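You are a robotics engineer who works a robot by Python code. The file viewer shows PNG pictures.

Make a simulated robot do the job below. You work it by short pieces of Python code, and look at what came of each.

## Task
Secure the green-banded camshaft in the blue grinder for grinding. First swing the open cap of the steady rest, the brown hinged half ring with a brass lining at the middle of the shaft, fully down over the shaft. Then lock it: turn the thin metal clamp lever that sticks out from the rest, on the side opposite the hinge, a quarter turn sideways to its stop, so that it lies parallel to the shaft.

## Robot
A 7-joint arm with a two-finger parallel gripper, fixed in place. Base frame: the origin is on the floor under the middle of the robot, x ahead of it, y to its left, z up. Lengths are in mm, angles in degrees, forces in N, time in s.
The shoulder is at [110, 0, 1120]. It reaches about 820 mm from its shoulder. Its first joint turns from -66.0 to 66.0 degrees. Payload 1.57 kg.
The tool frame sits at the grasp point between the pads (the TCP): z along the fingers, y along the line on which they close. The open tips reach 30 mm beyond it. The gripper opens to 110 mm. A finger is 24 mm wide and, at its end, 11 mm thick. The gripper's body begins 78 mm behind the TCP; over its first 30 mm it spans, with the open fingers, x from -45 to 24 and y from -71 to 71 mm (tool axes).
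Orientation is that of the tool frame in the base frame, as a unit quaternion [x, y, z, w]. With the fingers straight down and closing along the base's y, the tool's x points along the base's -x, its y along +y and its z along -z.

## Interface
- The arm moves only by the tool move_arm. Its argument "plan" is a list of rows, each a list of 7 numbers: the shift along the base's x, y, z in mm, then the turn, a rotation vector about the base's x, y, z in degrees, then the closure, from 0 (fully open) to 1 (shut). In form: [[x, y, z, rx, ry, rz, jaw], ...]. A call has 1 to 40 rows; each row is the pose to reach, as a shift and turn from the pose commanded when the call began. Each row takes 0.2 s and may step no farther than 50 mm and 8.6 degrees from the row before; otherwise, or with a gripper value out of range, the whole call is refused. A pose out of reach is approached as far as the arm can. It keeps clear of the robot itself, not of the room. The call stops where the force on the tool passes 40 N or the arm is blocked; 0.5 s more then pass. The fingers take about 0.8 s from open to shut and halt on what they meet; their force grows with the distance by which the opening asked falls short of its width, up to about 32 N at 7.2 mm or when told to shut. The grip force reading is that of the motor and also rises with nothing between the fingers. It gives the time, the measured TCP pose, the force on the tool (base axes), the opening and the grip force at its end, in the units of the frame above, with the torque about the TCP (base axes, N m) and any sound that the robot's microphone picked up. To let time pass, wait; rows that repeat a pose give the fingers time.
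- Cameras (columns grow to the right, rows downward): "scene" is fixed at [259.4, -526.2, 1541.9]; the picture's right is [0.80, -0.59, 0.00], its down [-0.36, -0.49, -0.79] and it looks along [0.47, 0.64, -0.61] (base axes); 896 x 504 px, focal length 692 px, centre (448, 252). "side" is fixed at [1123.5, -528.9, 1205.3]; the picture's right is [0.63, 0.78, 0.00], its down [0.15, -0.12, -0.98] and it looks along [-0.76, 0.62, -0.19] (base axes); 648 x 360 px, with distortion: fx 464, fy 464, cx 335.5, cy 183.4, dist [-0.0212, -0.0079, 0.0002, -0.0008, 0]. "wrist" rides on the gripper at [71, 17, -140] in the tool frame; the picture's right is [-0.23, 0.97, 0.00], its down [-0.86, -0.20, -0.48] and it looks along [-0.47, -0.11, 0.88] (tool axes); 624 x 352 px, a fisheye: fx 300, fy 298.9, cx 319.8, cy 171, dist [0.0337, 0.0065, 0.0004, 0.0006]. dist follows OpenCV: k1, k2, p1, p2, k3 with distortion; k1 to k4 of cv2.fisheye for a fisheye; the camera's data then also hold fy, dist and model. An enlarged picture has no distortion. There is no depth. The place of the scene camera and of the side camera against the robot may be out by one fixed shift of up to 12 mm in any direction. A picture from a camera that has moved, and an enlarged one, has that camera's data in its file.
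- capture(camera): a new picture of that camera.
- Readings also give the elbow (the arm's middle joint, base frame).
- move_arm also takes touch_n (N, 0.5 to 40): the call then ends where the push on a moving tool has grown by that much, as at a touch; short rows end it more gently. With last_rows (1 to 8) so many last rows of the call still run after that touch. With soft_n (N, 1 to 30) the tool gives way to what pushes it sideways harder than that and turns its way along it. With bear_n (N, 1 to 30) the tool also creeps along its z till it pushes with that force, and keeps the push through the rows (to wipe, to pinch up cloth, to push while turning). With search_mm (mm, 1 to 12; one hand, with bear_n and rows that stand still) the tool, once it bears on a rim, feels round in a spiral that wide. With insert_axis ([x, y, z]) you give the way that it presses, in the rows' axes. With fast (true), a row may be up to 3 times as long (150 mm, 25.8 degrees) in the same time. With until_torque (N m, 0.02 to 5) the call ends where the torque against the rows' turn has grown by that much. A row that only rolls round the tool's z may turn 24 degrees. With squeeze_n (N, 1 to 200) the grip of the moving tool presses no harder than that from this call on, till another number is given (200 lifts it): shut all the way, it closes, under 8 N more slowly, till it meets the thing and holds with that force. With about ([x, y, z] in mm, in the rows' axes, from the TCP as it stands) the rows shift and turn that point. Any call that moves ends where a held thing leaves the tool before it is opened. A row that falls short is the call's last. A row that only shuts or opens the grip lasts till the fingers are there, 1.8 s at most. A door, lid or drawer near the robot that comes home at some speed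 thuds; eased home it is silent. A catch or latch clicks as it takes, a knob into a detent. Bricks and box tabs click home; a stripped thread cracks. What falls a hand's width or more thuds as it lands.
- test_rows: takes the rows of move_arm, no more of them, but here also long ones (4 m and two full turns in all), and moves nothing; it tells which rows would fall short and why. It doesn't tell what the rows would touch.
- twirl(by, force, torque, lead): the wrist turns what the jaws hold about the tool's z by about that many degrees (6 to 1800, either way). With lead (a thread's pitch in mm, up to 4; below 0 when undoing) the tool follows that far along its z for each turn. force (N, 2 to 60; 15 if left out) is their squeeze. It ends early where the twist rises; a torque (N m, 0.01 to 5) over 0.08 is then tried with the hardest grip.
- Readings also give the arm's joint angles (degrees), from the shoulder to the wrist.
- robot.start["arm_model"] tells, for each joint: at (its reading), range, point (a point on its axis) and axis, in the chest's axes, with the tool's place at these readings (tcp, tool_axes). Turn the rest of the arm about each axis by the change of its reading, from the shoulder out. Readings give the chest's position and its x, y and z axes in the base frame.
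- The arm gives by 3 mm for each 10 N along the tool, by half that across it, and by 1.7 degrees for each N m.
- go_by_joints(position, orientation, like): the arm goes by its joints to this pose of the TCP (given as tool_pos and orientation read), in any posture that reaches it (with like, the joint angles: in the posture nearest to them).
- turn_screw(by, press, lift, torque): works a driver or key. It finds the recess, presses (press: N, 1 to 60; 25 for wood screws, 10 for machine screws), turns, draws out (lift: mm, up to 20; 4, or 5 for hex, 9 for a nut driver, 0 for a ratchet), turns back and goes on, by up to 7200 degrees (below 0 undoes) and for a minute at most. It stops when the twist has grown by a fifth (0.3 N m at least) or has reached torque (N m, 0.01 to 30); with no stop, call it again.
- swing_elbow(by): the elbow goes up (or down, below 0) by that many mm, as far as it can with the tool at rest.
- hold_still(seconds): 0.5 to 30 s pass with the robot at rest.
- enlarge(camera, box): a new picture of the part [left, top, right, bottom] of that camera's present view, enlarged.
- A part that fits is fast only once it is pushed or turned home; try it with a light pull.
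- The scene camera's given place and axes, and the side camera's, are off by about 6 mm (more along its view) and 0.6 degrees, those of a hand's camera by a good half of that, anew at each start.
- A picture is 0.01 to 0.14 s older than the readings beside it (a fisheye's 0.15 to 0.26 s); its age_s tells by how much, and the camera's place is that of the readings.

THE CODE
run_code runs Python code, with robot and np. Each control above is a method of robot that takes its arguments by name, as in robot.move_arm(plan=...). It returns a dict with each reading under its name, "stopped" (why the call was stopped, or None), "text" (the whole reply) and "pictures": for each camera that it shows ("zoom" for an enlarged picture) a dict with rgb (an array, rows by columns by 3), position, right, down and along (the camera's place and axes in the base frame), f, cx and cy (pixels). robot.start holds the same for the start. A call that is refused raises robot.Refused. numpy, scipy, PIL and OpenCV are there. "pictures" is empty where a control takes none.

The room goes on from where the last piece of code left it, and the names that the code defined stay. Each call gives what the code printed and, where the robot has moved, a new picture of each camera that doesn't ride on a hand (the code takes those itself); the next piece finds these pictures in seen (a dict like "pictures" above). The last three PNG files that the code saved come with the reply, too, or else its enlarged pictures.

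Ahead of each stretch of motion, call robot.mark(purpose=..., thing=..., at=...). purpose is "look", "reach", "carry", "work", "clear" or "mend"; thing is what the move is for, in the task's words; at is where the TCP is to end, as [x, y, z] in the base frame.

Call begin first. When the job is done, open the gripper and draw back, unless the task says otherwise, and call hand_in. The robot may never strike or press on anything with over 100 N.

Request:
begin()

```text
The code runs in /workdir/runs/start0.
clock: 0.0
tool_pos: [442.5, 119.8, 1201.8]
orientation: [0.0, 1.0, 0.0, 0.0]
force: [-0.2, -0.7, 0.1]
ft_torque: [-0.03, -0.02, 0.03]
width: 109.8
grasp_force: 0.1
joint angles: [-26.8, 13.6, 0.9, 83.1, -0.2, 83.3, 27.6]
elbow: [205.4, 47.8, 1441.6]
chest position: [110.7, -0.9, 1120.0]
chest axes: [[1.0, 0.0, 0.0], [0.0, 1.0, 0.0], [0.0, 0.0, 1.0]]
at 0 s; pictures: scene, side
```

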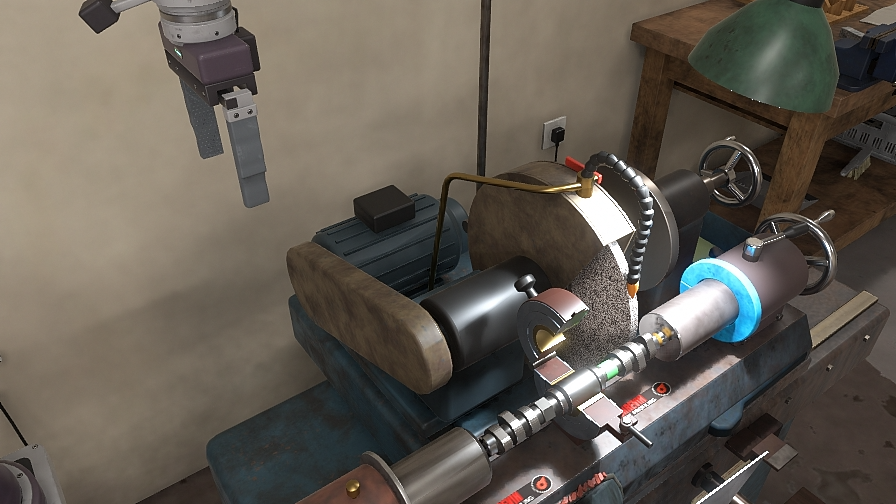

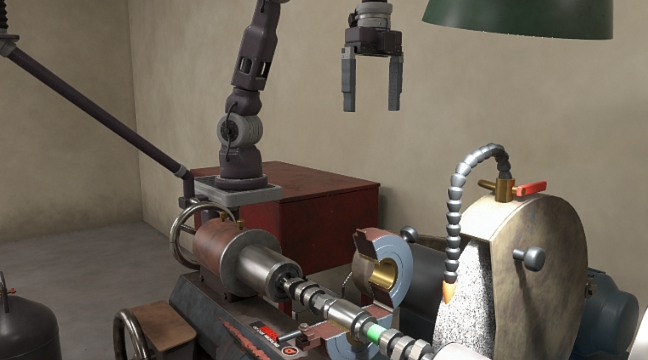

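```python
from PIL import Image
print(robot.start.keys())
print(robot.start['arm_model'])
for k,v in robot.start['pictures'].items():
    print(k,{a:b for a,b in v.items() if a!='rgb'})
a=robot.enlarge(camera='scene',box=[490,260,690,460])
b=robot.enlarge(camera='side',box=[290,210,450,360])
w=robot.capture(camera='wrist')
for n,r in (('a',a),('b',b),('w',w)):
    for k,v in r['pictures'].items():
        print(k,v['rgb'].shape,{a:b for a,b in v.items() if a!='rgb'})
        Image.fromarray(v['rgb']).save(n+'.png')
```

```text
dict_keys(['stopped', 'text', 'clock', 'tool_pos', 'orientation', 'force', 'ft_torque', 'width', 'grasp_force', 'joint angles', 'elbow', 'chest position', 'chest axes', 'pictures', 'arm_model'])
{'at': [-26.77, 13.6, 0.87, 83.13, -0.21, 83.28, 27.64], 'range': [[-64.0, 64.0], [-84.0, 118.0], [-147.0, 147.0], [2.0, 147.0], [-164.0, 164.0], [-115.0, 115.0], [-172.0, 172.0]], 'point': [[0.0, 0.0, -114.0], [0.0, 0.0, 0.0], [21.2, 10.7, 98.1], [93.8, 47.8, 320.6], [165.2, 85.1, 338.3], [332.5, 120.3, 318.9], [332.5, 120.3, 254.9]], 'axis': [[0.0, 0.0, -1.0], [-0.4504, 0.8928, 0.0], [0.2099, 0.1059, 0.972], [-0.4635, 0.8861, 0.0036], [0.8798, 0.4607, -0.117], [-0.4639, 0.8859, -0.0001], [0.0001, 0.0, -1.0]], 'slides': [False, False, False, False, False, False, False], 'tcp': [332.5, 120.3, 81.9], 'tool_axes': [[-1.0, 0.0001, -0.0001], [0.0001, 1.0, 0.0], [0.0001, 0.0, -1.0]]}
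scene {'position': array([ 259.4, -526.2, 1541.9]), 'right': array([ 0.8042, -0.5943,  0.    ]), 'down': array([-0.3606, -0.488 , -0.7949]), 'along': array([ 0.4724,  0.6392, -0.6068]), 'f': 692.4, 'cx': 448.0, 'cy': 252.0, 'age_s': 0.027}
wrist {'position': array([ 373. ,  136.5, 1343.2]), 'right': array([0.228 , 0.9736, 0.0014]), 'down': array([ 0.8552, -0.2009,  0.4779]), 'along': array([ 0.4656, -0.1078, -0.8784]), 'f': 300.0, 'cx': 319.8, 'cy': 171.0, 'fy': 298.9, 'dist': array([0.0337, 0.0065, 0.0004, 0.0006]), 'model': 'fisheye', 'age_s': 0.222}
side {'position': array([1123.5, -528.9, 1205.3]), 'right': array([0.6306, 0.7761, 0.    ]), 'down': array([ 0.1511, -0.1228, -0.9809]), 'along': array([-0.7612,  0.6186, -0.1947]), 'f': 464.0, 'cx': 335.5, 'cy': 183.4, 'fy': 464.0, 'dist': array([-0.0212, -0.0079,  0.0002, -0.0008,  0.    ]), 'model': 'radial', 'age_s': 0.042}
zoom (504, 896, 3) {'position': array([ 259.4, -526.2, 1541.9]), 'right': array([ 0.8042, -0.5943,  0.    ]), 'down': array([-0.3606, -0.488 , -0.7949]), 'along': array([ 0.4724,  0.6392, -0.6068]), 'f': 1744.8, 'cx': 90.2, 'cy': -20.2, 'age_s': 0.027}
zoom (359, 648, 3) {'position': array([1123.5, -528.9, 1205.3]), 'right': array([0.6306, 0.7761, 0.    ]), 'down': array([ 0.1511, -0.1228, -0.9809]), 'along': array([-0.7612,  0.6186, -0.1947]), 'f': 1105.3, 'cx': 241.1, 'cy': -63.5, 'age_s': 0.042}
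wrist (352, 624, 3) {'position': array([ 373. ,  136.5, 1343.2]), 'right': array([0.228 , 0.9736, 0.0014]), 'down': array([ 0.8552, -0.2009,  0.4779]), 'along': array([ 0.4656, -0.1078, -0.8784]), 'f': 300.0, 'cx': 319.8, 'cy': 171.0, 'fy': 298.9, 'dist': array([0.0337, 0.0065, 0.0004, 0.0006]), 'model': 'fisheye', 'age_s': 0.222}
at 0 s; pictures: a.png, b.png, w.png
```

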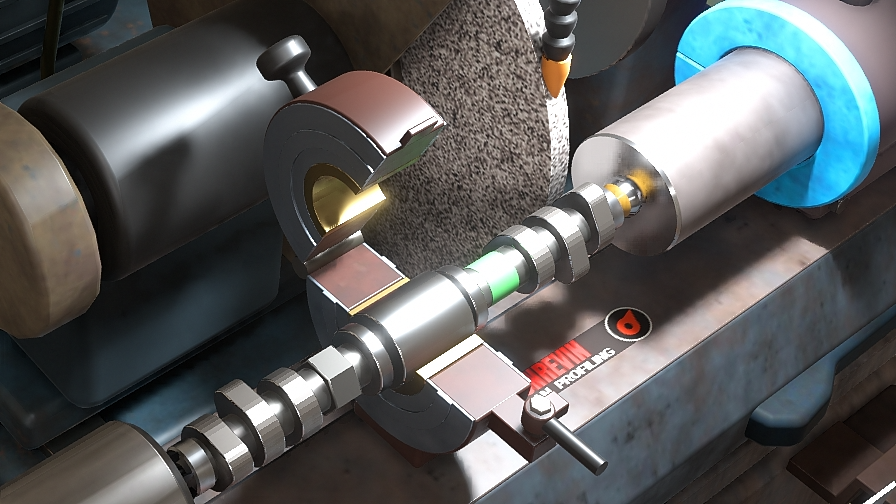

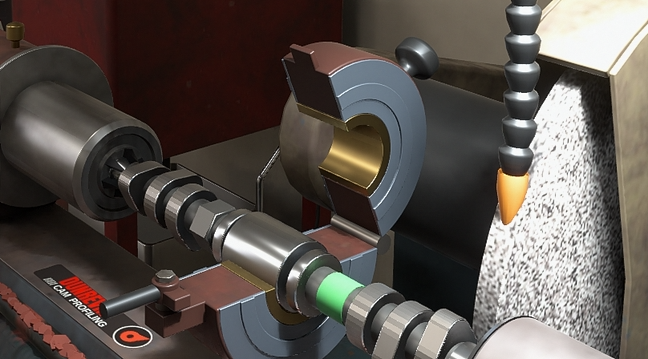

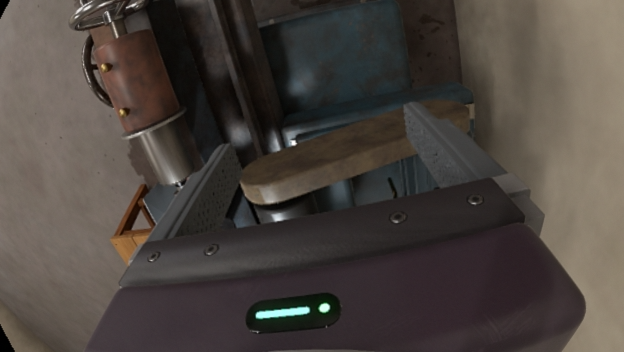

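```python
P={}
def zoom(name,cam,box):
    r=robot.enlarge(camera=cam,box=box)
    v=r['pictures']['zoom']; P[name]=v
    Image.fromarray(v['rgb']).save(name+'.png')
    print(name,v['rgb'].shape,v['f'],v['cx'],v['cy'])
P['a']=a['pictures']['zoom'];P['b']=b['pictures']['zoom']
zoom('s1','scene',[475,265,653,365])
zoom('s2','scene',[540,370,689,454])
zoom('d1','side',[320,220,464,300])
```

```text
s1 (504, 896, 3) 3485.2 -135.9 -65.1
s2 (504, 896, 3) 4154.2 -551.0 -708.0
d1 (359, 648, 3) 2073.5 70.3 -163.5
at 0 s; pictures: s1.png, s2.png, d1.png
```

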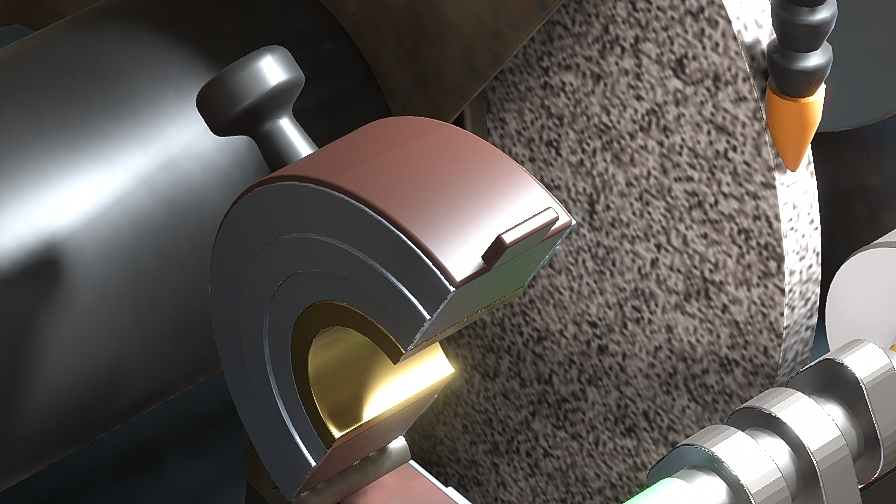

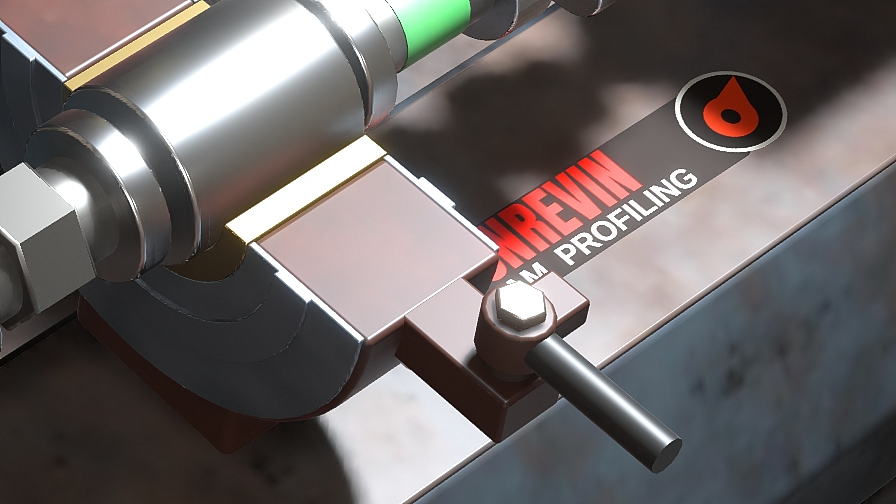

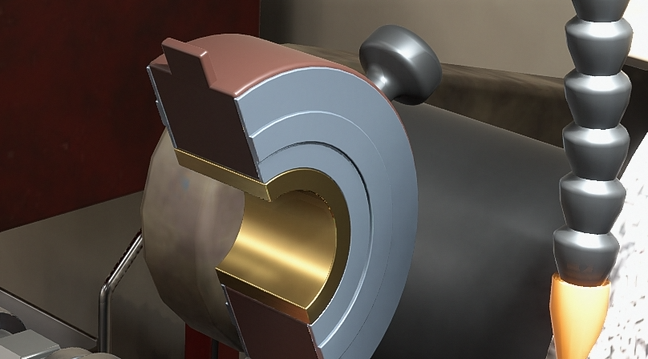

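```python
zoom('d2','side',[268,298,376,358])
zoom('d3','side',[330,280,438,340])
zoom('s3','scene',[490,330,639,414])
```

```text
d2 (359, 648, 3) 2757.8 404.3 -682.2
d3 (359, 648, 3) 2753.9 34.5 -573.9
s3 (504, 896, 3) 4154.2 -251.0 -468.0
at 0 s; pictures: d2.png, d3.png, s3.png
```

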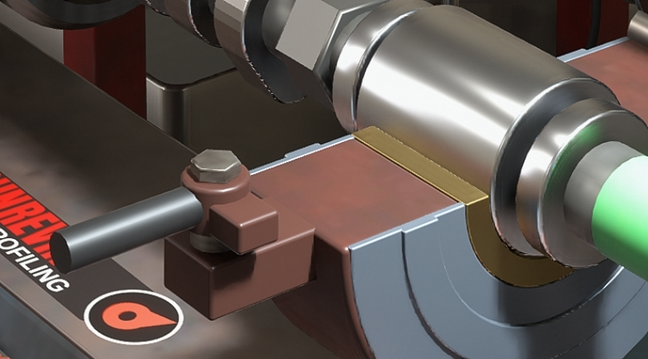

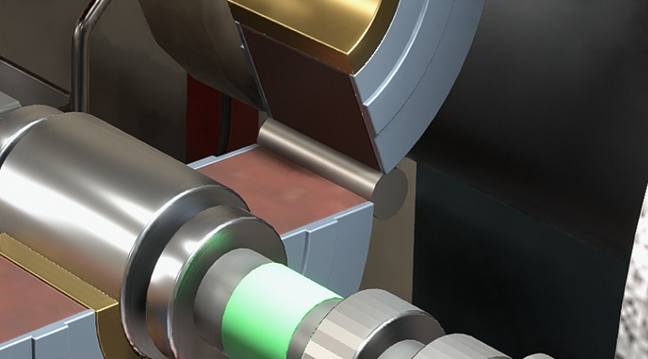

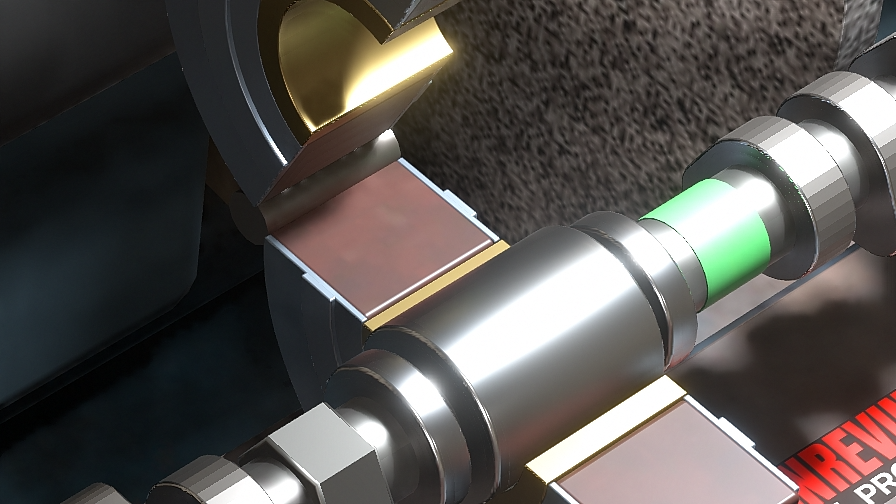

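```python
def ray(v,u):
    d=v['along']+v['right']*(u[0]-v['cx'])/v['f']+v['down']*(u[1]-v['cy'])/v.get('fy',v['f'])
    return np.array(v['position'],float),d/np.linalg.norm(d)
def tri(*obs):
    A=np.zeros((3,3));B=np.zeros(3);rs=[]
    for n,u in obs:
        o,d=ray(P[n],u);M=np.eye(3)-np.outer(d,d);A+=M;B+=M@o;rs.append((o,M))
    p=np.linalg.solve(A,B)
    return p,[np.round(M@(p-o),1) for o,M in rs]
def proj(v,p):
    q=np.array(p)-v['position'];z=q@v['along']
    return np.array([v['cx']+v['f']*(q@v['right'])/z,v['cy']+v.get('fy',v['f'])*(q@v['down'])/z])
C={'bolt':(('s2',(521,301)),('d2',(215,160))),
'leverend':(('s2',(667,456)),('d2',(59,253))),
'front+':(('s2',(498,250)),('d2',(350,247))),
'brass_in-':(('s2',(226,224)),('d2',(373,126))),
'brass_in+':(('s2',(366,135)),('d2',(488,198))),
'brass_out-':(('s2',(247,243)),('d2',(353,132))),
'brass_out+':(('s2',(386,153)),('d2',(466,204))),
'cap_lo_in+':(('s1',(455,370)),('d1',(306,311))),
'cap_lo_in-':(('s1',(334,437)),('d1',(216,268))),
'cap_up_in-':(('s1',(396,364)),('d1',(180,165))),
'cap_end-':(('s1',(453,290)),('d1',(148,67))),
'cap_end+':(('s1',(576,223)),('d1',(235,99))),
'knob':(('s1',(250,88)),('d1',(402,64))),
'rear+':(('s3',(401,159)),('d3',(373,204))),
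'rear-':(('s3',(267,238)),('d3',(262,145))),
'nozzle':(('a',(556,97)),('b',(505,224))),
}
T={}
for k,o in C.items():
    p,r=tri(*o);T[k]=p;print(k,np.round(p,1),r[0])
```

```text
bolt [ 710.6 -244.4  935. ] [0.6 2.4 1.6]
leverend [ 710.2 -280.4  928.1] [0.6 2.4 1.4]
front+ [ 729.3 -225.4  917.7] [0.7 2.5 1.7]
brass_in- [ 692.5 -190.   917.1] [0.7 2.2 1.6]
brass_in+ [ 730.7 -190.3  916.7] [0.7 2.1 1.6]
brass_out- [ 692.3 -195.6  917.3] [0.7 2.4 1.7]
brass_out+ [ 730.3 -195.9  917.1] [0.7 2.2 1.7]
cap_lo_in+ [ 731.5 -125.1  953.2] [0.7 1.7 1.7]
cap_lo_in- [ 692.8 -124.5  953.4] [0.7 1.8 1.7]
cap_up_in- [ 693.2 -140.2  989.7] [0.8 1.9 1.9]
cap_end- [ 693.6 -153.4 1022.4] [0.8 1.9 2.1]
cap_end+ [ 730.7 -154.2 1022.6] [0.8 1.8 2.1]
knob [ 713.2  -66.4 1011. ] [0.8 1.5 1.9]
rear+ [ 730.9 -115.7  915.1] [0.8 2.  1.9]
rear- [ 694.1 -114.8  914.7] [0.9 2.4 2.1]
nozzle [ 832.1 -138.1  974.4] [0.8 1.8 2.1]
at 0 s; pictures: none, as the robot has not moved
```

```python
zoom('s4','scene',[280,130,700,400])
zoom('d4','side',[380,130,648,360])
zoom('s5','scene',[640,0,896,144])
P['scene']=robot.start['pictures']['scene'];P['side']=robot.start['pictures']['side']
```

```text
s4 (504, 896, 3) 1292.4 369.6 227.7
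d4 (359, 648, 3) 713.1 118.5 83.1
s5 (504, 896, 3) 2423.3 -672.0 882.0
at 0 s; pictures: s4.png, d4.png, s5.png
```

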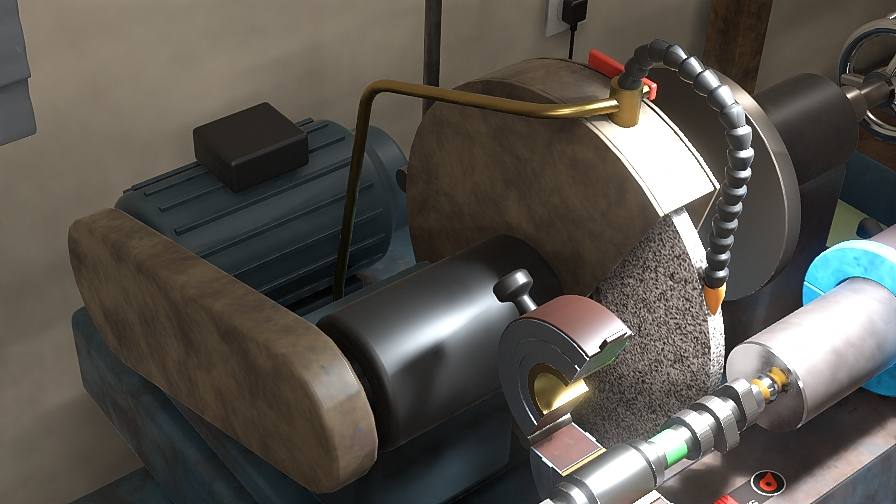

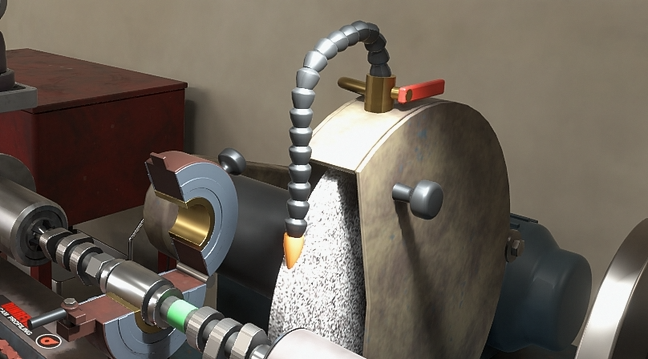

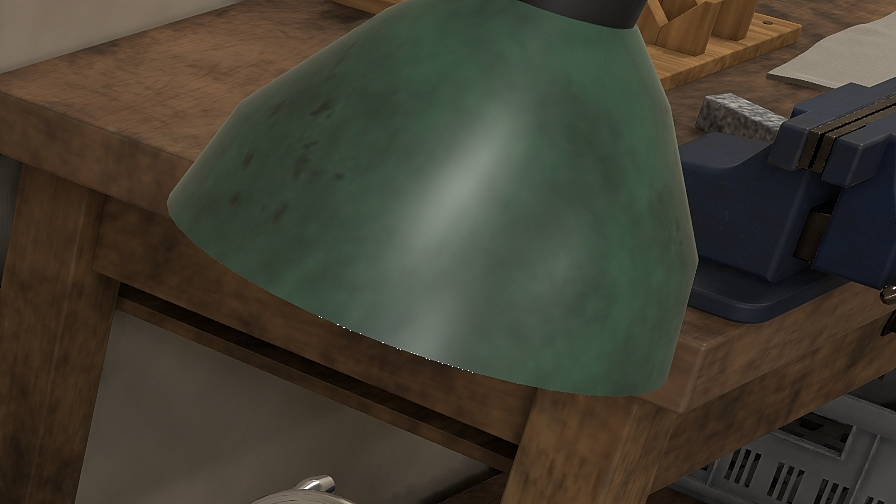

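```python
C2={'valve':(('s4',(627,85)),('d4',(380,76))),
'bend':(('s4',(548,112)),('d4',(343,83))),
'guard-':(('s4',(667,215)),('d4',(310,162))),
'guard+':(('s4',(716,190)),('d4',(357,172))),
'hosetop':(('s4',(660,50)),('d4',(362,30))),
'lamp':(('scene',(760,80)),('side',(518,30))),
'tipR':(('scene',(256,205)),('side',(349,111))),
'tipL':(('scene',(211,156)),('side',(394,110))),
'headstock_nose':(('scene',(485,445)),('side',(286,284))),
'oiler':(('scene',(352,486)),('side',(240,221))),
}
for k,o in C2.items():
    p,r=tri(*o);T[k]=p;print(k,np.round(p,1),r[0])
def onplane(n,u,ax,val):
    o,d=ray(P[n],u);return o+d*(val-o[ax])/d[ax]
print(onplane('s4',(372,88),2,T['bend'][2]))
for x in (580,600,620): print(onplane('s4',(330,345),0,x),onplane('s4',(335,490),0,x),onplane('s4',(110,208),0,x))
print(onplane('s4',(505,235),0,805))
zoom('s6','scene',[150,110,330,215])
zoom('d5','side',[315,60,423,120])
for n in ('s6','d5'):
    for sy in (-1,1):
        print(n,sy,[np.round(proj(P[n],[442.5+dx,119.8+sy*dy,1171.8]),0) for dx in (-12,12) for dy in (55,66)])
```

```text
valve [ 832.5  -36.1 1102.2] [0.8 0.9 2.1]
bend [ 785.5  -12.6 1086.8] [0.8 0.9 1.9]
guard- [ 816.3  -97.9 1041.1] [1.1 1.9 2.8]
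guard+ [ 858.3 -101.6 1045.1] [1.1 1.6 2.7]
hosetop [ 830.3  -60.7 1139.8] [0.6 0.6 1.6]
lamp [ 917.  -175.9 1251.8] [0.4 0.1 0.9]
tipR [ 448.6   49.9 1165.6] [1.2 1.6 3.1]
tipL [ 449.6  171.5 1164.8] [1.1 1.2 2.8]
headstock_nose [ 569.6 -174.   922. ] [-0.1 -0.4 -0.3]
oiler [ 413.  -167.9  982.5] [0.5 1.8 1.3]
[ 707.52493556   77.43086367 1086.78100695]
[ 580.          -52.58221584 1017.43179268] [580.         -54.17748837 889.86763078] [580.         250.08081519 939.24581661]
[600.         -23.03650254 984.71387581] [600.         -24.73129301 849.19187474] [600.         298.50756599 901.65042151]
[620.           6.50921076 951.99595895] [620.           4.71490235 808.51611871] [620.         346.93431678 864.05502642]
[805.          38.64662742 940.5476764 ]
s6 (504, 896, 3) 3323.3 1446.4 681.6
d5 (359, 648, 3) 2765.6 123.4 737.2
s6 -1 [array([407., 410.]), array([429., 433.]), array([517., 373.]), array([539., 395.])]
s6 1 [array([216., 198.]), array([199., 179.]), array([318., 168.]), array([300., 149.])]
d5 -1 [array([196., 293.]), array([170., 294.]), array([245., 295.]), array([219., 296.])]
d5 1 [array([435., 286.]), array([457., 285.]), array([485., 288.]), array([507., 287.])]
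at 0 s; pictures: s6.png, d5.png
```

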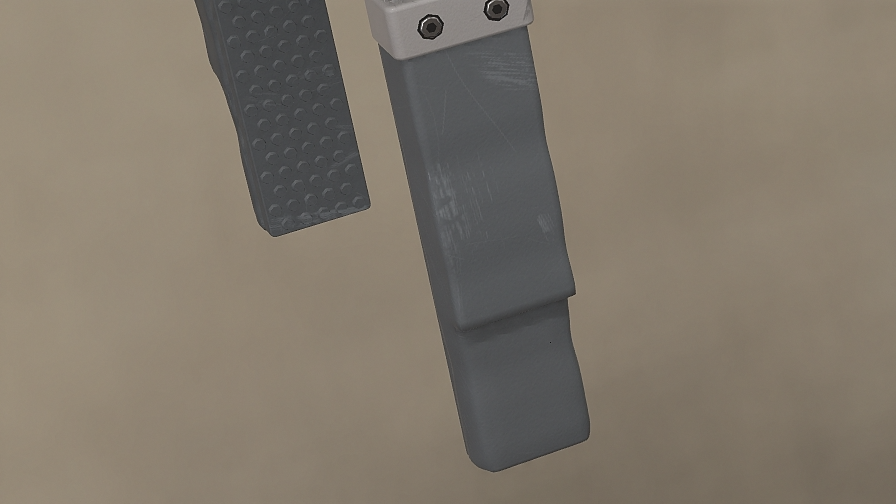

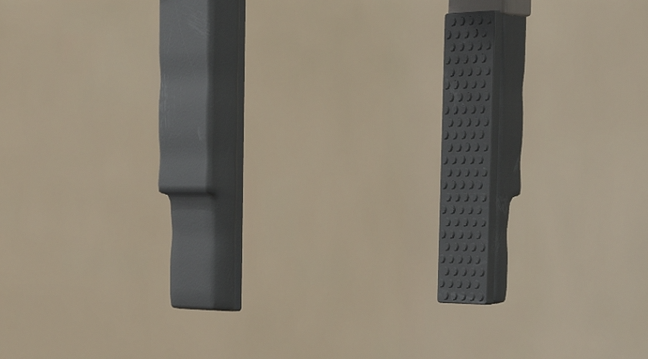

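```python
from scipy.spatial.transform import Rotation as R, Slerp
from scipy.optimize import least_squares
CAM={n:('scene' if (n[0]=='s' and n!='side') or n=='a' else 'side') for n in P}
tcp0=np.array([442.5,119.8,1201.8])
K=[('s6',(274,237),tcp0+[-12,55,-30]),('s6',(370,207),tcp0+[12,55,-30]),
   ('s6',(492,473),tcp0+[-12,-66,-30]),('s6',(591,437),tcp0+[12,-66,-30]),
   ('d5',(437,302),tcp0+[-12,55,-30]),('d5',(488,304),tcp0+[12,55,-30]),
   ('d5',(171,307),tcp0+[-12,-66,-30]),('d5',(241,311),tcp0+[12,-55,-30])]
TR={}  # tool rotation for wrist pictures
def cam(n,x):
    v=dict(P[n]);c=CAM[n]
    if c=='wrist':
        Rt=TR[n];dp=Rt.apply(x[12:15]);dr=R.from_rotvec(np.radians(Rt.apply(x[15:18])))
    else:
        i=0 if c=='scene' else 6
        dp=x[i:i+3]+x[18:21];dr=R.from_rotvec(np.radians(x[i+3:i+6]))
    v['position']=v['position']+dp
    for k in('right','down','along'):v[k]=dr.apply(v[k])
    return v
def bundle(C,K):
    names=list(C)
    x0=np.r_[np.zeros(21),np.concatenate([tri(*C[k])[0] for k in names])]
    sig=np.r_[[4]*3,[.4]*3,[4]*3,[.4]*3,[2.2]*3,[.25]*3,[5]*3]
    def res(x):
        cs={n:cam(n,x) for n in P};r=[x[:21]/sig]
        def e(n,u,p,s):
            v=cs[n];z=(p-v['position'])@v['along'];return (proj(v,p)-u)*z/v['f']/s
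        for n,u,p in K:r.append(e(n,u,p,1.0))
        for i,k in enumerate(names):
            for n,u in C[k]:r.append(e(n,u,x[21+3*i:24+3*i],0.5))
        return np.concatenate(r)
    s=least_squares(res,x0,loss='soft_l1',f_scale=2)
    return s.x[:21],{k:s.x[21+3*i:24+3*i] for i,k in enumerate(names)},s
CC=dict(C);CC['valve']=C2['valve'];CC['bend']=C2['bend']
X,Q,s=bundle(CC,K)
print(np.round(X,2),s.cost)
for k in Q:print(k,np.round(Q[k],1))

am=robot.start['arm_model'];chest=np.array(robot.start['chest position'])
def fk(q):
    Rm=np.eye(3);t=np.zeros(3);pts=[]
    for i in range(7):
        p=np.array(am['point'][i]);ax=np.array(am['axis'][i]);ax=ax/np.linalg.norm(ax)
        pts.append(Rm@p+t+chest)
        Ri=R.from_rotvec(ax*np.radians(q[i]-am['at'][i])).as_matrix()
        t=t+Rm@(p-Ri@p);Rm=Rm@Ri
    return Rm@np.array(am['tcp'])+t+chest,Rm@np.array(am['tool_axes']).T,pts
rng=np.array(am['range'])
def ik(p,Rt,q0):
    def res(q):
        a,b,_=fk(q);return np.r_[a-p,200*R.from_matrix(b@Rt.as_matrix().T).as_rotvec(),0.02*(q-q0)]
    s=least_squares(res,np.clip(q0,rng[:,0]+.1,rng[:,1]-.1),bounds=(rng[:,0],rng[:,1]));return s.x,np.linalg.norm(s.fun[:6])
R0=R.from_quat([0,1,0,0])
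def ori(tilt,phi,roll=0):
    return R.from_euler('x',phi,degrees=True)*R.from_euler('y',-tilt,degrees=True)*R0*R.from_euler('z',roll,degrees=True)
kn=Q['knob'];H=(Q['rear+']+Q['rear-'])/2+[0,4,1]
for tilt,phi in((25,-45),(30,-45),(30,-55),(25,-55),(20,-59)):
    q=np.array(am['at']);print(tilt,phi)
    for th in (0,22,45,67):
        Rt=ori(tilt,phi+th);p=H+R.from_euler('x',th,degrees=True).apply(kn-H)-Rt.apply([0,0,17])
        q,e=ik(p,Rt,q);print('  ',th,np.round(p),np.round(q),round(e,1),np.round(fk(q)[2][3]))
```

```text
[-1.83  1.67  2.72  0.26 -0.05  0.24 -0.28  0.83 -0.72  0.25 -0.02  0.1
 -0.   -0.   -0.   -0.    0.    0.   -3.41  4.16  3.03] 6.531394813034251
bolt [ 705.5 -235.4  938.9]
leverend [ 705.4 -271.5  931.8]
front+ [ 724.2 -216.1  921.6]
brass_in- [ 687.  -180.7  921.1]
brass_in+ [ 725.4 -180.8  920.7]
brass_out- [ 686.9 -186.3  921.3]
brass_out+ [ 724.9 -186.5  921.1]
cap_lo_in+ [ 725.7 -115.4  957.5]
cap_lo_in- [ 686.9 -114.9  957.8]
cap_up_in- [ 687.2 -130.9  994.2]
cap_end- [ 687.5 -144.3 1027.1]
cap_end+ [ 724.6 -144.9 1027.2]
knob [ 706.8  -56.6 1015.9]
rear+ [ 725.1 -105.7  919.3]
rear- [ 688.2 -105.1  919. ]
nozzle [ 826.5 -127.9  978.7]
valve [ 826.1  -25.6 1107.7]
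bend [ 778.8   -2.3 1092.2]
25 -45
   0 [ 700.  -46. 1027.] [-32.  58. -32.  81. -38.  36.  36.] 0.0 [ 371.  145. 1278.]
   22 [ 700.  -90. 1040.] [-10.  47. -12.  79. -26.  33.  19.] 0.0 [ 371.   41. 1331.]
   45 [ 700. -137. 1035.] [ 17.  48.  14.  67. -10.  41.  -4.] 0.0 [ 369.  -74. 1324.]
   67 [ 700. -178. 1013.] [ 34.  62.  32.  45.   0.  60. -17.] 0.0 [ 375. -159. 1258.]
30 -45
   0 [ 698.  -46. 1026.] [-39.  61. -45.  86. -27.  23.  31.] 0.0 [ 359.  176. 1264.]
   22 [ 698.  -90. 1039.] [-16.  46. -21.  85. -20.  22.  15.] 0.0 [ 364.   61. 1335.]
   45 [ 698. -137. 1034.] [16. 46. 11. 74. -4. 31. -8.] 0.0 [ 360.  -69. 1337.]
   67 [ 698. -178. 1012.] [ 36.  58.  30.  55.   7.  49. -21.] 0.0 [ 361. -163. 1278.]
30 -55
   0 [ 698.  -45. 1024.] [-43.  68. -51.  86. -31.  25.  37.] 0.0 [ 357.  203. 1229.]
   22 [ 698.  -88. 1038.] [-25.  51. -32.  88. -27.  20.  25.] 0.0 [ 365.  104. 1315.]
   45 [ 698. -135. 1034.] [  7.  44.   1.  80. -15.  25.   2.] 0.0 [ 363.  -32. 1342.]
   67 [ 698. -175. 1013.] [ 32.  53.  26.  64.  -2.  40. -16.] 0.0 [ 359. -140. 1301.]
25 -55
   0 [ 700.  -44. 1025.] [-35.  62. -34.  81. -47.  40.  44.] 0.0 [ 373.  163. 1256.]
   22 [ 700.  -87. 1039.] [-18.  49. -19.  82. -38.  32.  30.] 0.0 [ 372.   73. 1320.]
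   45 [ 700. -135. 1035.] [ 10.  46.   8.  73. -22.  36.   7.] 0.0 [ 369.  -44. 1332.]
   67 [ 700. -175. 1014.] [ 31.  57.  30.  56.  -9.  50. -11.] 0.0 [ 370. -141. 1284.]
20 -59
   0 [ 701.  -43. 1024.] [-31.  65. -27.  71. -48.  53.  40.] 0.0 [ 387.  152. 1238.]
   22 [ 701.  -86. 1038.] [-17.  53. -16.  74. -38.  44.  28.] 0.0 [ 384.   75. 1303.]
   45 [ 701. -134. 1035.] [  7.  50.   6.  66. -23.  45.   7.] 0.0 [ 383.  -29. 1318.]
   67 [ 701. -174. 1015.] [ 26.  59.  25.  47. -10.  59. -10.] 0.0 [ 387. -120. 1272.]
at 0 s; pictures: none, as the robot has not moved
```

```python
def onp(n,u,ax,val):
    o,d=ray(cam(n,X),u);return o+d*(val-o[ax])/d[ax]
p1=onp('s1',(250,88),0,706.5);p2=onp('s1',(293,160),0,706.5);k=(p1-p2)/np.linalg.norm(p1-p2);print(p1,p2,k,np.degrees(np.arctan2(k[2],k[1])))
print(onp('d1',(402,64),0,706.5),onp('d1',(378,86),0,706.5))
# spindle housing as cylinder along x
L=[('s4',(400,277),1),('s4',(450,415),-1),('d1',(500,128),1)]
A=[];B=[]
for n,u,sg in L:
    o,d=ray(cam(n,X),u);nn=np.cross([1,0,0],d);nn/=np.linalg.norm(nn)
    A.append([nn[1],nn[2],sg]);B.append(nn@o)
print('spindle y,z,r',np.linalg.solve(A,B))
for x in (600,620,640,660):print(x,onp('d1',(500,78),0,x),onp('s4',(320,322),0,x))
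print('hinge end',onp('d3',(391,194),0,725.5),onp('s3',(248,218),0,686.5))
f=Q['cap_end-']-Q['cap_lo_in-'];print('open angle',np.degrees(np.arctan2(f[2],-f[1])))
```

```text
[ 706.5         -56.90914096 1016.2576674 ] [ 706.5         -73.42831819 1005.08738673] [0.         0.82838712 0.56015603] 34.06658867055073
[ 706.5         -56.31550013 1015.71110048] [ 706.5         -66.90626432 1010.74218096]
spindle y,z,r [ 14.18574095 918.38545322  52.0687292 ]
600 [600.         124.04866345 948.71134491] [600.           8.01089421 993.71756584]
620 [620.          99.11867674 958.67240249] [620.          38.56715651 961.68334945]
640 [640.          74.18869004 968.63346008] [640.          69.12341881 929.64913307]
660 [660.          49.25870333 978.59451766] [660.          99.6796811  897.61491669]
hinge end [ 725.5        -100.30069653  920.09608214] [ 686.5        -101.03505427  921.68205325]
open angle 67.0148294645302
at 0 s; pictures: none, as the robot has not moved
```

```python
cp=tcp0.copy();cR=R0;cj=0.0
def rows_of(poses):
    return [list(map(float,np.r_[p-cp,np.degrees((Rt*cR.inv()).as_rotvec()),j])) for p,Rt,j in poses]
def steps(rows):
    a=np.array([[0]*7]+rows);return np.round(np.linalg.norm(np.diff(a[:,:3],axis=0),axis=1),1),np.round(np.linalg.norm(np.diff(a[:,3:6],axis=0),axis=1),1)
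def go(poses,**kw):
    global cp,cR,cj,last
    r=robot.move_arm(plan=rows_of(poses),**kw);last=r
    if r['stopped']: cp=np.array(r['tool_pos']);cR=R.from_quat(r['orientation'])
    else: cp,cR=poses[-1][0].copy(),poses[-1][1]
    cj=poses[-1][2];print(r['text']);return r
def ease(n):
    t=np.arange(1,n+1)/n;return 0.5-0.5*np.cos(np.pi*t)
def line(p,Rt,j,n,via=None):
    sl=Slerp([0,1],R.concatenate([cR,Rt]));out=[]
    for s in ease(n):
        q=cp+(p-cp)*s if via is None else (1-s)**2*cp+2*s*(1-s)*via+s*s*p
        out.append((q,sl(min(s,1)),cj+(j-cj)*s))
    return out
H=np.array([706.2,-100.7,920.7]);kn=np.array([706.4,-56.6,1015.9]);kax=np.array([0,np.cos(np.radians(30.6)),np.sin(np.radians(30.6))])
Rg=ori(22,-56);roll=np.degrees(np.arctan((Rg.apply([0,1,0])@kax)/(Rg.apply([1,0,0])@kax)))
Rg=ori(22,-56,roll);print(roll,Rg.apply([0,1,0])@kax)
pre=kn-Rg.apply([0,0,70])
ps=line(pre,Rg,0.5,16,via=pre-Rg.apply([0,0,110]))
print(pre,steps(rows_of(ps)))
t=robot.test_rows(plan=rows_of(ps));print(t['text'])
```

```text
-9.011800551421574 5.1292067907908105e-17
[ 680.17753846   -2.79308235 1052.19322422] (array([ 4.2, 12.4, 19.6, 25.4, 29.4, 31.7, 32.1, 31. , 28.8, 25.7, 22.2,
       18.4, 14.5, 10.4,  6.3,  2.1]), array([0.6, 1.8, 2.9, 3.9, 4.7, 5.4, 5.8, 6.1, 6.1, 5.8, 5.4, 4.7, 3.9,
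       2.9, 1.8, 0.6]))
every row is in reach
at 0 s; pictures: scene, side
```

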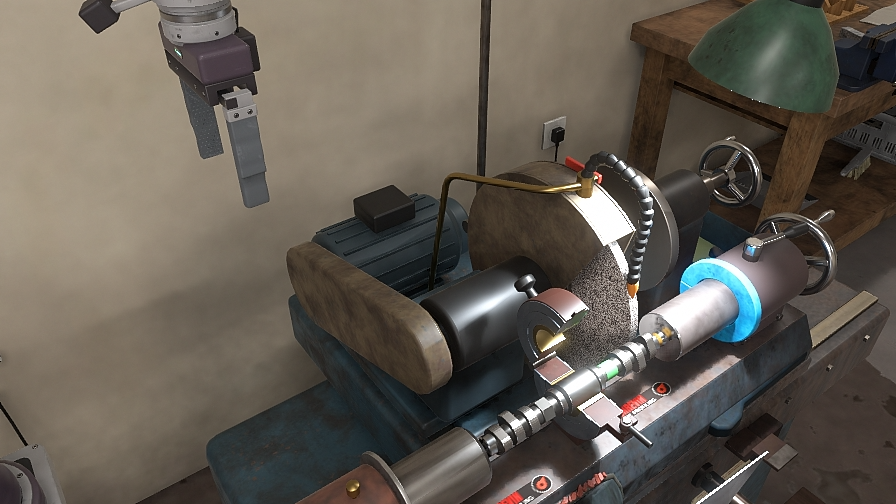

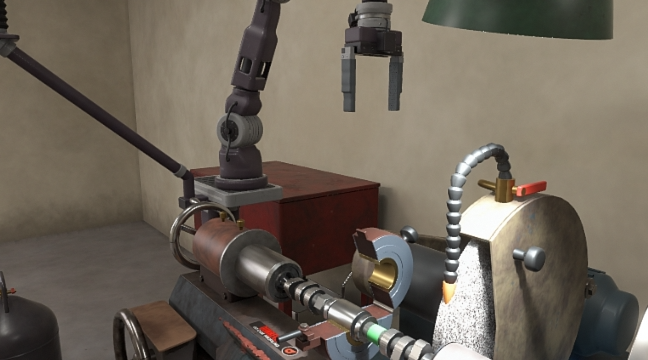

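```python
robot.mark(purpose='reach',thing='cap of the steady rest',at=[float(v) for v in pre])
r=go(ps)
def wzoom(name,box):
    zoom(name,'wrist',box);CAM[name]='wrist';TR[name]=R.from_quat(last['orientation'])
def fzoom(name,c,box):
    zoom(name,c,box);CAM[name]=c
w=robot.capture(camera='wrist');Image.fromarray(w['pictures']['wrist']['rgb']).save('w.png')
fzoom('s7','scene',[440,220,618,320]);fzoom('d7','side',[340,180,484,260])
```

```text
clock: 4.0
tool_pos: [679.6, -2.2, 1052.6]
orientation: [-0.156, 0.858, -0.472, 0.132]
force: [0.1, 0.8, 1.0]
ft_torque: [0.02, 0.03, -0.01]
width: 54.2
grasp_force: 0.1
joint angles: [-33.9, 57.4, -21.5, 77.6, -51.9, 55.9, 35.9]
elbow: [362.7, 156.4, 1279.9]
joints allow a turn about the tool's z of: [190.0, -220.0]
chest position: [110.7, -0.9, 1120.0]
chest axes: [[1.0, 0.0, 0.0], [0.0, 1.0, 0.0], [0.0, 0.0, 1.0]]
s7 (504, 896, 3) 3485.2 40.3 161.4
d7 (359, 648, 3) 2077.9 -19.9 15.1
at 4 s; pictures: scene, side, w.png, s7.png, d7.png
```

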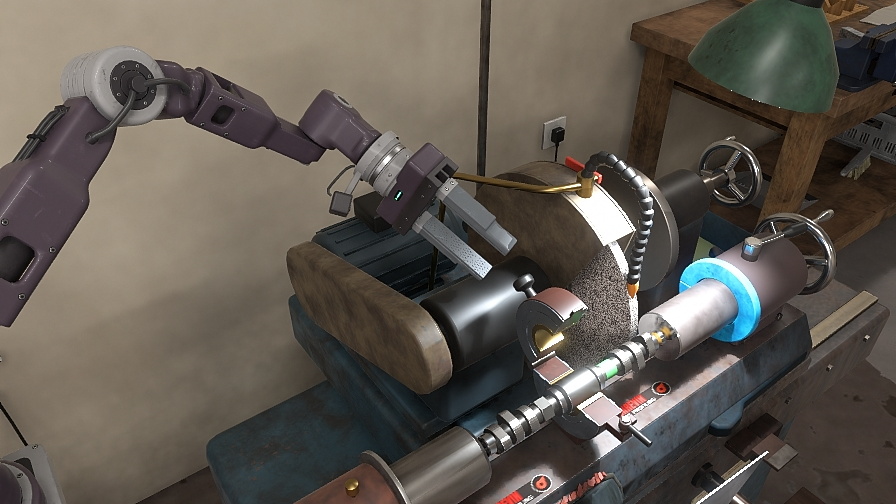

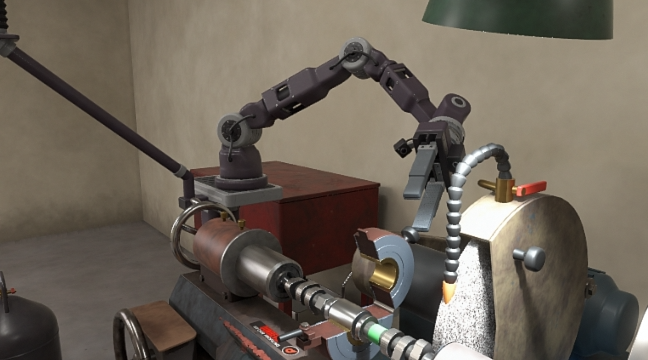

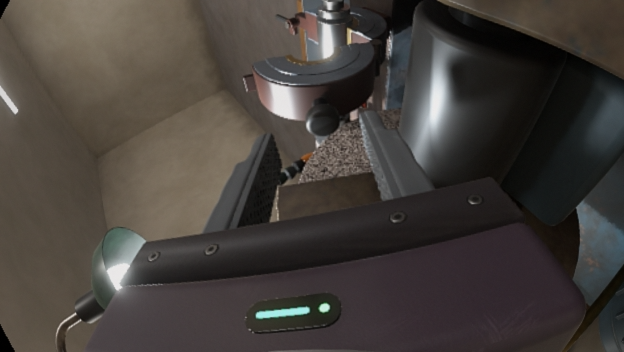

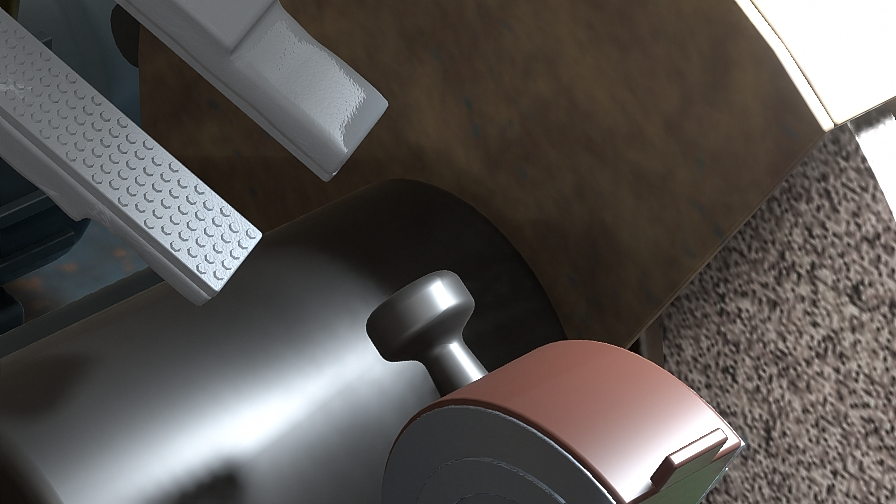

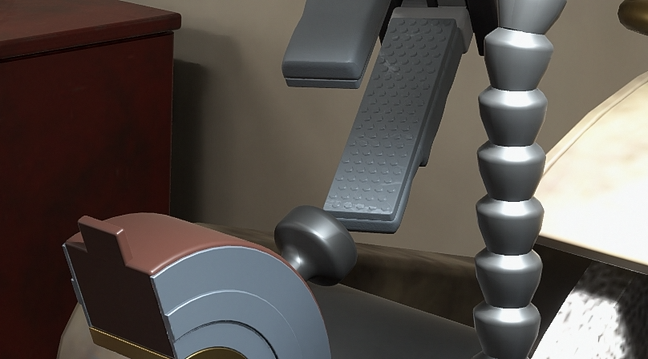

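```python
tp=np.array(last['tool_pos']);tR=R.from_quat(last['orientation']);hw=last['width']/2
tl=lambda x,y,z:tp+tR.apply([x,y,z])
wzoom('w1',[230,0,410,150])
for n in('s7','d7','w1'):
    print(n,[(x,round(y),np.round(proj(cam(n,X),tl(x,y,30)))) for x in(12,-12) for y in(hw,-hw)])
for k in ('knob','bolt','leverend','cap_end-','cap_end+','cap_up_in-','cap_lo_in-'):print(k,np.round(proj(cam('w1',X),Q[k])))
Image.fromarray(P['w1']['rgb']).resize((1248,704),Image.LANCZOS).save('w1.png')
```

```text
w1 (624, 624, 3) 908.7 311.2 641.1
s7 [(12, 27, array([219., 287.])), (12, -27, array([326., 179.])), (-12, 27, array([265., 228.])), (-12, -27, array([372., 120.]))]
d7 [(12, 27, array([325., 207.])), (12, -27, array([290.,  87.])), (-12, 27, array([396., 211.])), (-12, -27, array([364.,  89.]))]
w1 [(12, 27, array([430., 472.])), (12, -27, array([161., 531.])), (-12, 27, array([449., 582.])), (-12, -27, array([195., 635.]))]
knob [308. 492.]
bolt [199. 158.]
leverend [168. 124.]
cap_end- [ 85. 293.]
cap_end+ [116. 405.]
cap_up_in- [212. 268.]
cap_lo_in- [351. 243.]
at 4 s; pictures: w1.png
```

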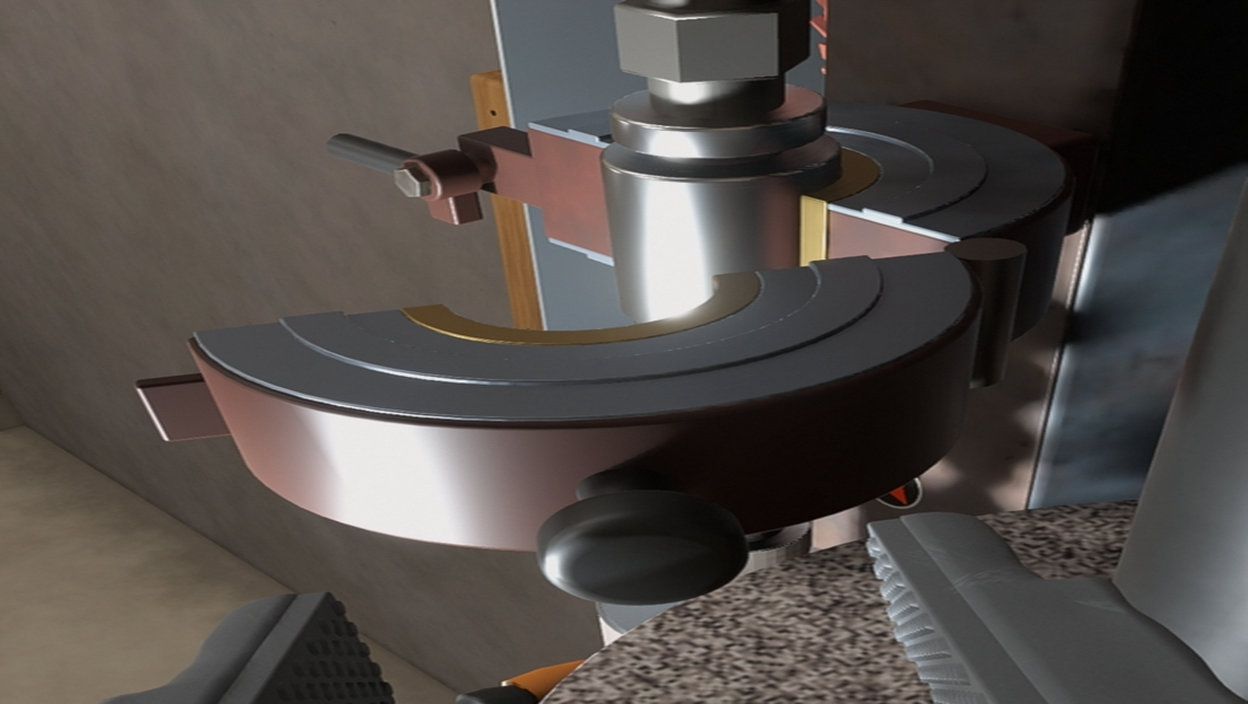

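```python
K+= [('s7',(216,292),tl(12,hw,30)),('s7',(262,233),tl(-12,hw,30)),('s7',(326,182),tl(12,-hw,30)),
     ('d7',(323,210),tl(12,hw,30)),('d7',(393,214),tl(-12,hw,30)),('d7',(286,86),tl(12,-hw,30)),('d7',(358,88),tl(-12,-hw,30)),
     ('w1',(433.5,464.5),tl(12,hw,30)),('w1',(164.5,525),tl(12,-hw,30))]
for k,u in {'knob':(321.5,484),'bolt':(203.5,162),'leverend':(168.5,127),'cap_end-':(97.5,295),'cap_up_in-':(221,270),'cap_lo_in-':(358,243)}.items():
    CC[k]=tuple(CC[k])+(('w1',u),)
CC['hinge-']=(('s3',(248,218)),('w1',(492.5,220)))
X,Q,s=bundle(CC,K)
print(np.round(X,2),s.cost,np.round(np.abs(s.fun).max(),1))
for k in Q:print(k,np.round(Q[k],1))
print('hinge+',onp('d3',(391,194),0,Q['brass_in+'][0]))
print('knob in tool',tR.inv().apply(Q['knob']-tp))
v=cam('w1',X);print('knob dia',106*((Q['knob']-v['position'])@v['along'])/v['f'])
```

```text
[-1.99  1.07  3.28  0.12 -0.08  0.39  0.9   2.13 -0.93  0.18  0.02  0.32
 -0.5  -2.39 -2.71 -0.21 -0.02  0.2  -1.64  5.58  3.49] 19.445369786494332 2.0
bolt [ 707.3 -234.6  939.2]
leverend [ 707.  -271.1  932.6]
front+ [ 725.7 -215.4  921.7]
brass_in- [ 688.4 -180.   921.2]
brass_in+ [ 726.8 -180.   920.8]
brass_out- [ 688.3 -185.7  921.5]
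brass_out+ [ 726.4 -185.7  921.2]
cap_lo_in+ [ 726.8 -114.5  957.6]
cap_lo_in- [ 688.  -114.   957.7]
cap_up_in- [ 688.5 -129.9  994.1]
cap_end- [ 688.9 -143.1 1026.8]
cap_end+ [ 725.9 -143.8 1027.3]
knob [ 707.3  -55.5 1015.4]
rear+ [ 726.3 -105.   919.3]
rear- [ 689.3 -104.4  919. ]
nozzle [ 827.8 -126.7  978.8]
valve [ 827.   -24.1 1107.6]
bend [ 7.7960e+02 -1.0000e+00  1.0921e+03]
hinge- [688.9 -99.1 920. ]
hinge+ [726.76765083 -99.71059098 920.27483651]
knob in tool [-1.52874473  0.72214659 70.64317898]
knob dia 25.873603069009388
at 4 s; pictures: none, as the robot has not moved
```

```python
kn=Q['knob'].copy();H=np.array([707.5,-99.6,920.2])
g=kn-Rg.apply([0,0,18])
robot.mark(purpose='reach',thing='cap of the steady rest',at=[float(v) for v in g])
r=go(line(g,Rg,0.6,6))
r=go([(g,Rg,1.0)],squeeze_n=20)
w=robot.capture(camera='wrist');Image.fromarray(w['pictures']['wrist']['rgb']).save('w.png')
fzoom('s8','scene',[470,240,648,340]);fzoom('d8','side',[330,200,474,280])
```

```text
clock: 5.6
tool_pos: [699.8, -40.6, 1026.0]
orientation: [-0.155, 0.858, -0.472, 0.131]
force: [-0.1, 0.3, -0.6]
ft_torque: [0.01, 0.0, 0.03]
width: 43.8
grasp_force: 0.0
joint angles: [-28.9, 61.4, -22.4, 75.6, -53.5, 50.9, 35.9]
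elbow: [383.7, 138.9, 1258.3]
joints allow a turn about the tool's z of: [190.0, -220.0]
chest position: [110.7, -0.9, 1120.0]
chest axes: [[1.0, 0.0, 0.0], [0.0, 1.0, 0.0], [0.0, 0.0, 1.0]]
clock: 7.4
tool_pos: [700.3, -42.1, 1024.7]
orientation: [-0.157, 0.858, -0.471, 0.132]
force: [-1.2, -0.1, 0.0]
mean force: [-0.19, -0.09, 0.0]
ft_torque: [0.11, -0.05, 0.04]
width: 25.6
grasp_force: 19.6
joint angles: [-28.9, 61.3, -22.5, 76.0, -53.6, 50.4, 36.1]
elbow: [385.4, 140.2, 1259.2]
joints allow a turn about the tool's z of: [190.0, -220.0]
chest position: [110.7, -0.9, 1120.0]
chest axes: [[1.0, 0.0, 0.0], [0.0, 1.0, 0.0], [0.0, 0.0, 1.0]]
s8 (504, 896, 3) 3485.2 -110.7 60.7
d8 (359, 648, 3) 2075.7 25.5 -74.4
at 7 s; pictures: scene, side, w.png, s8.png, d8.png
```

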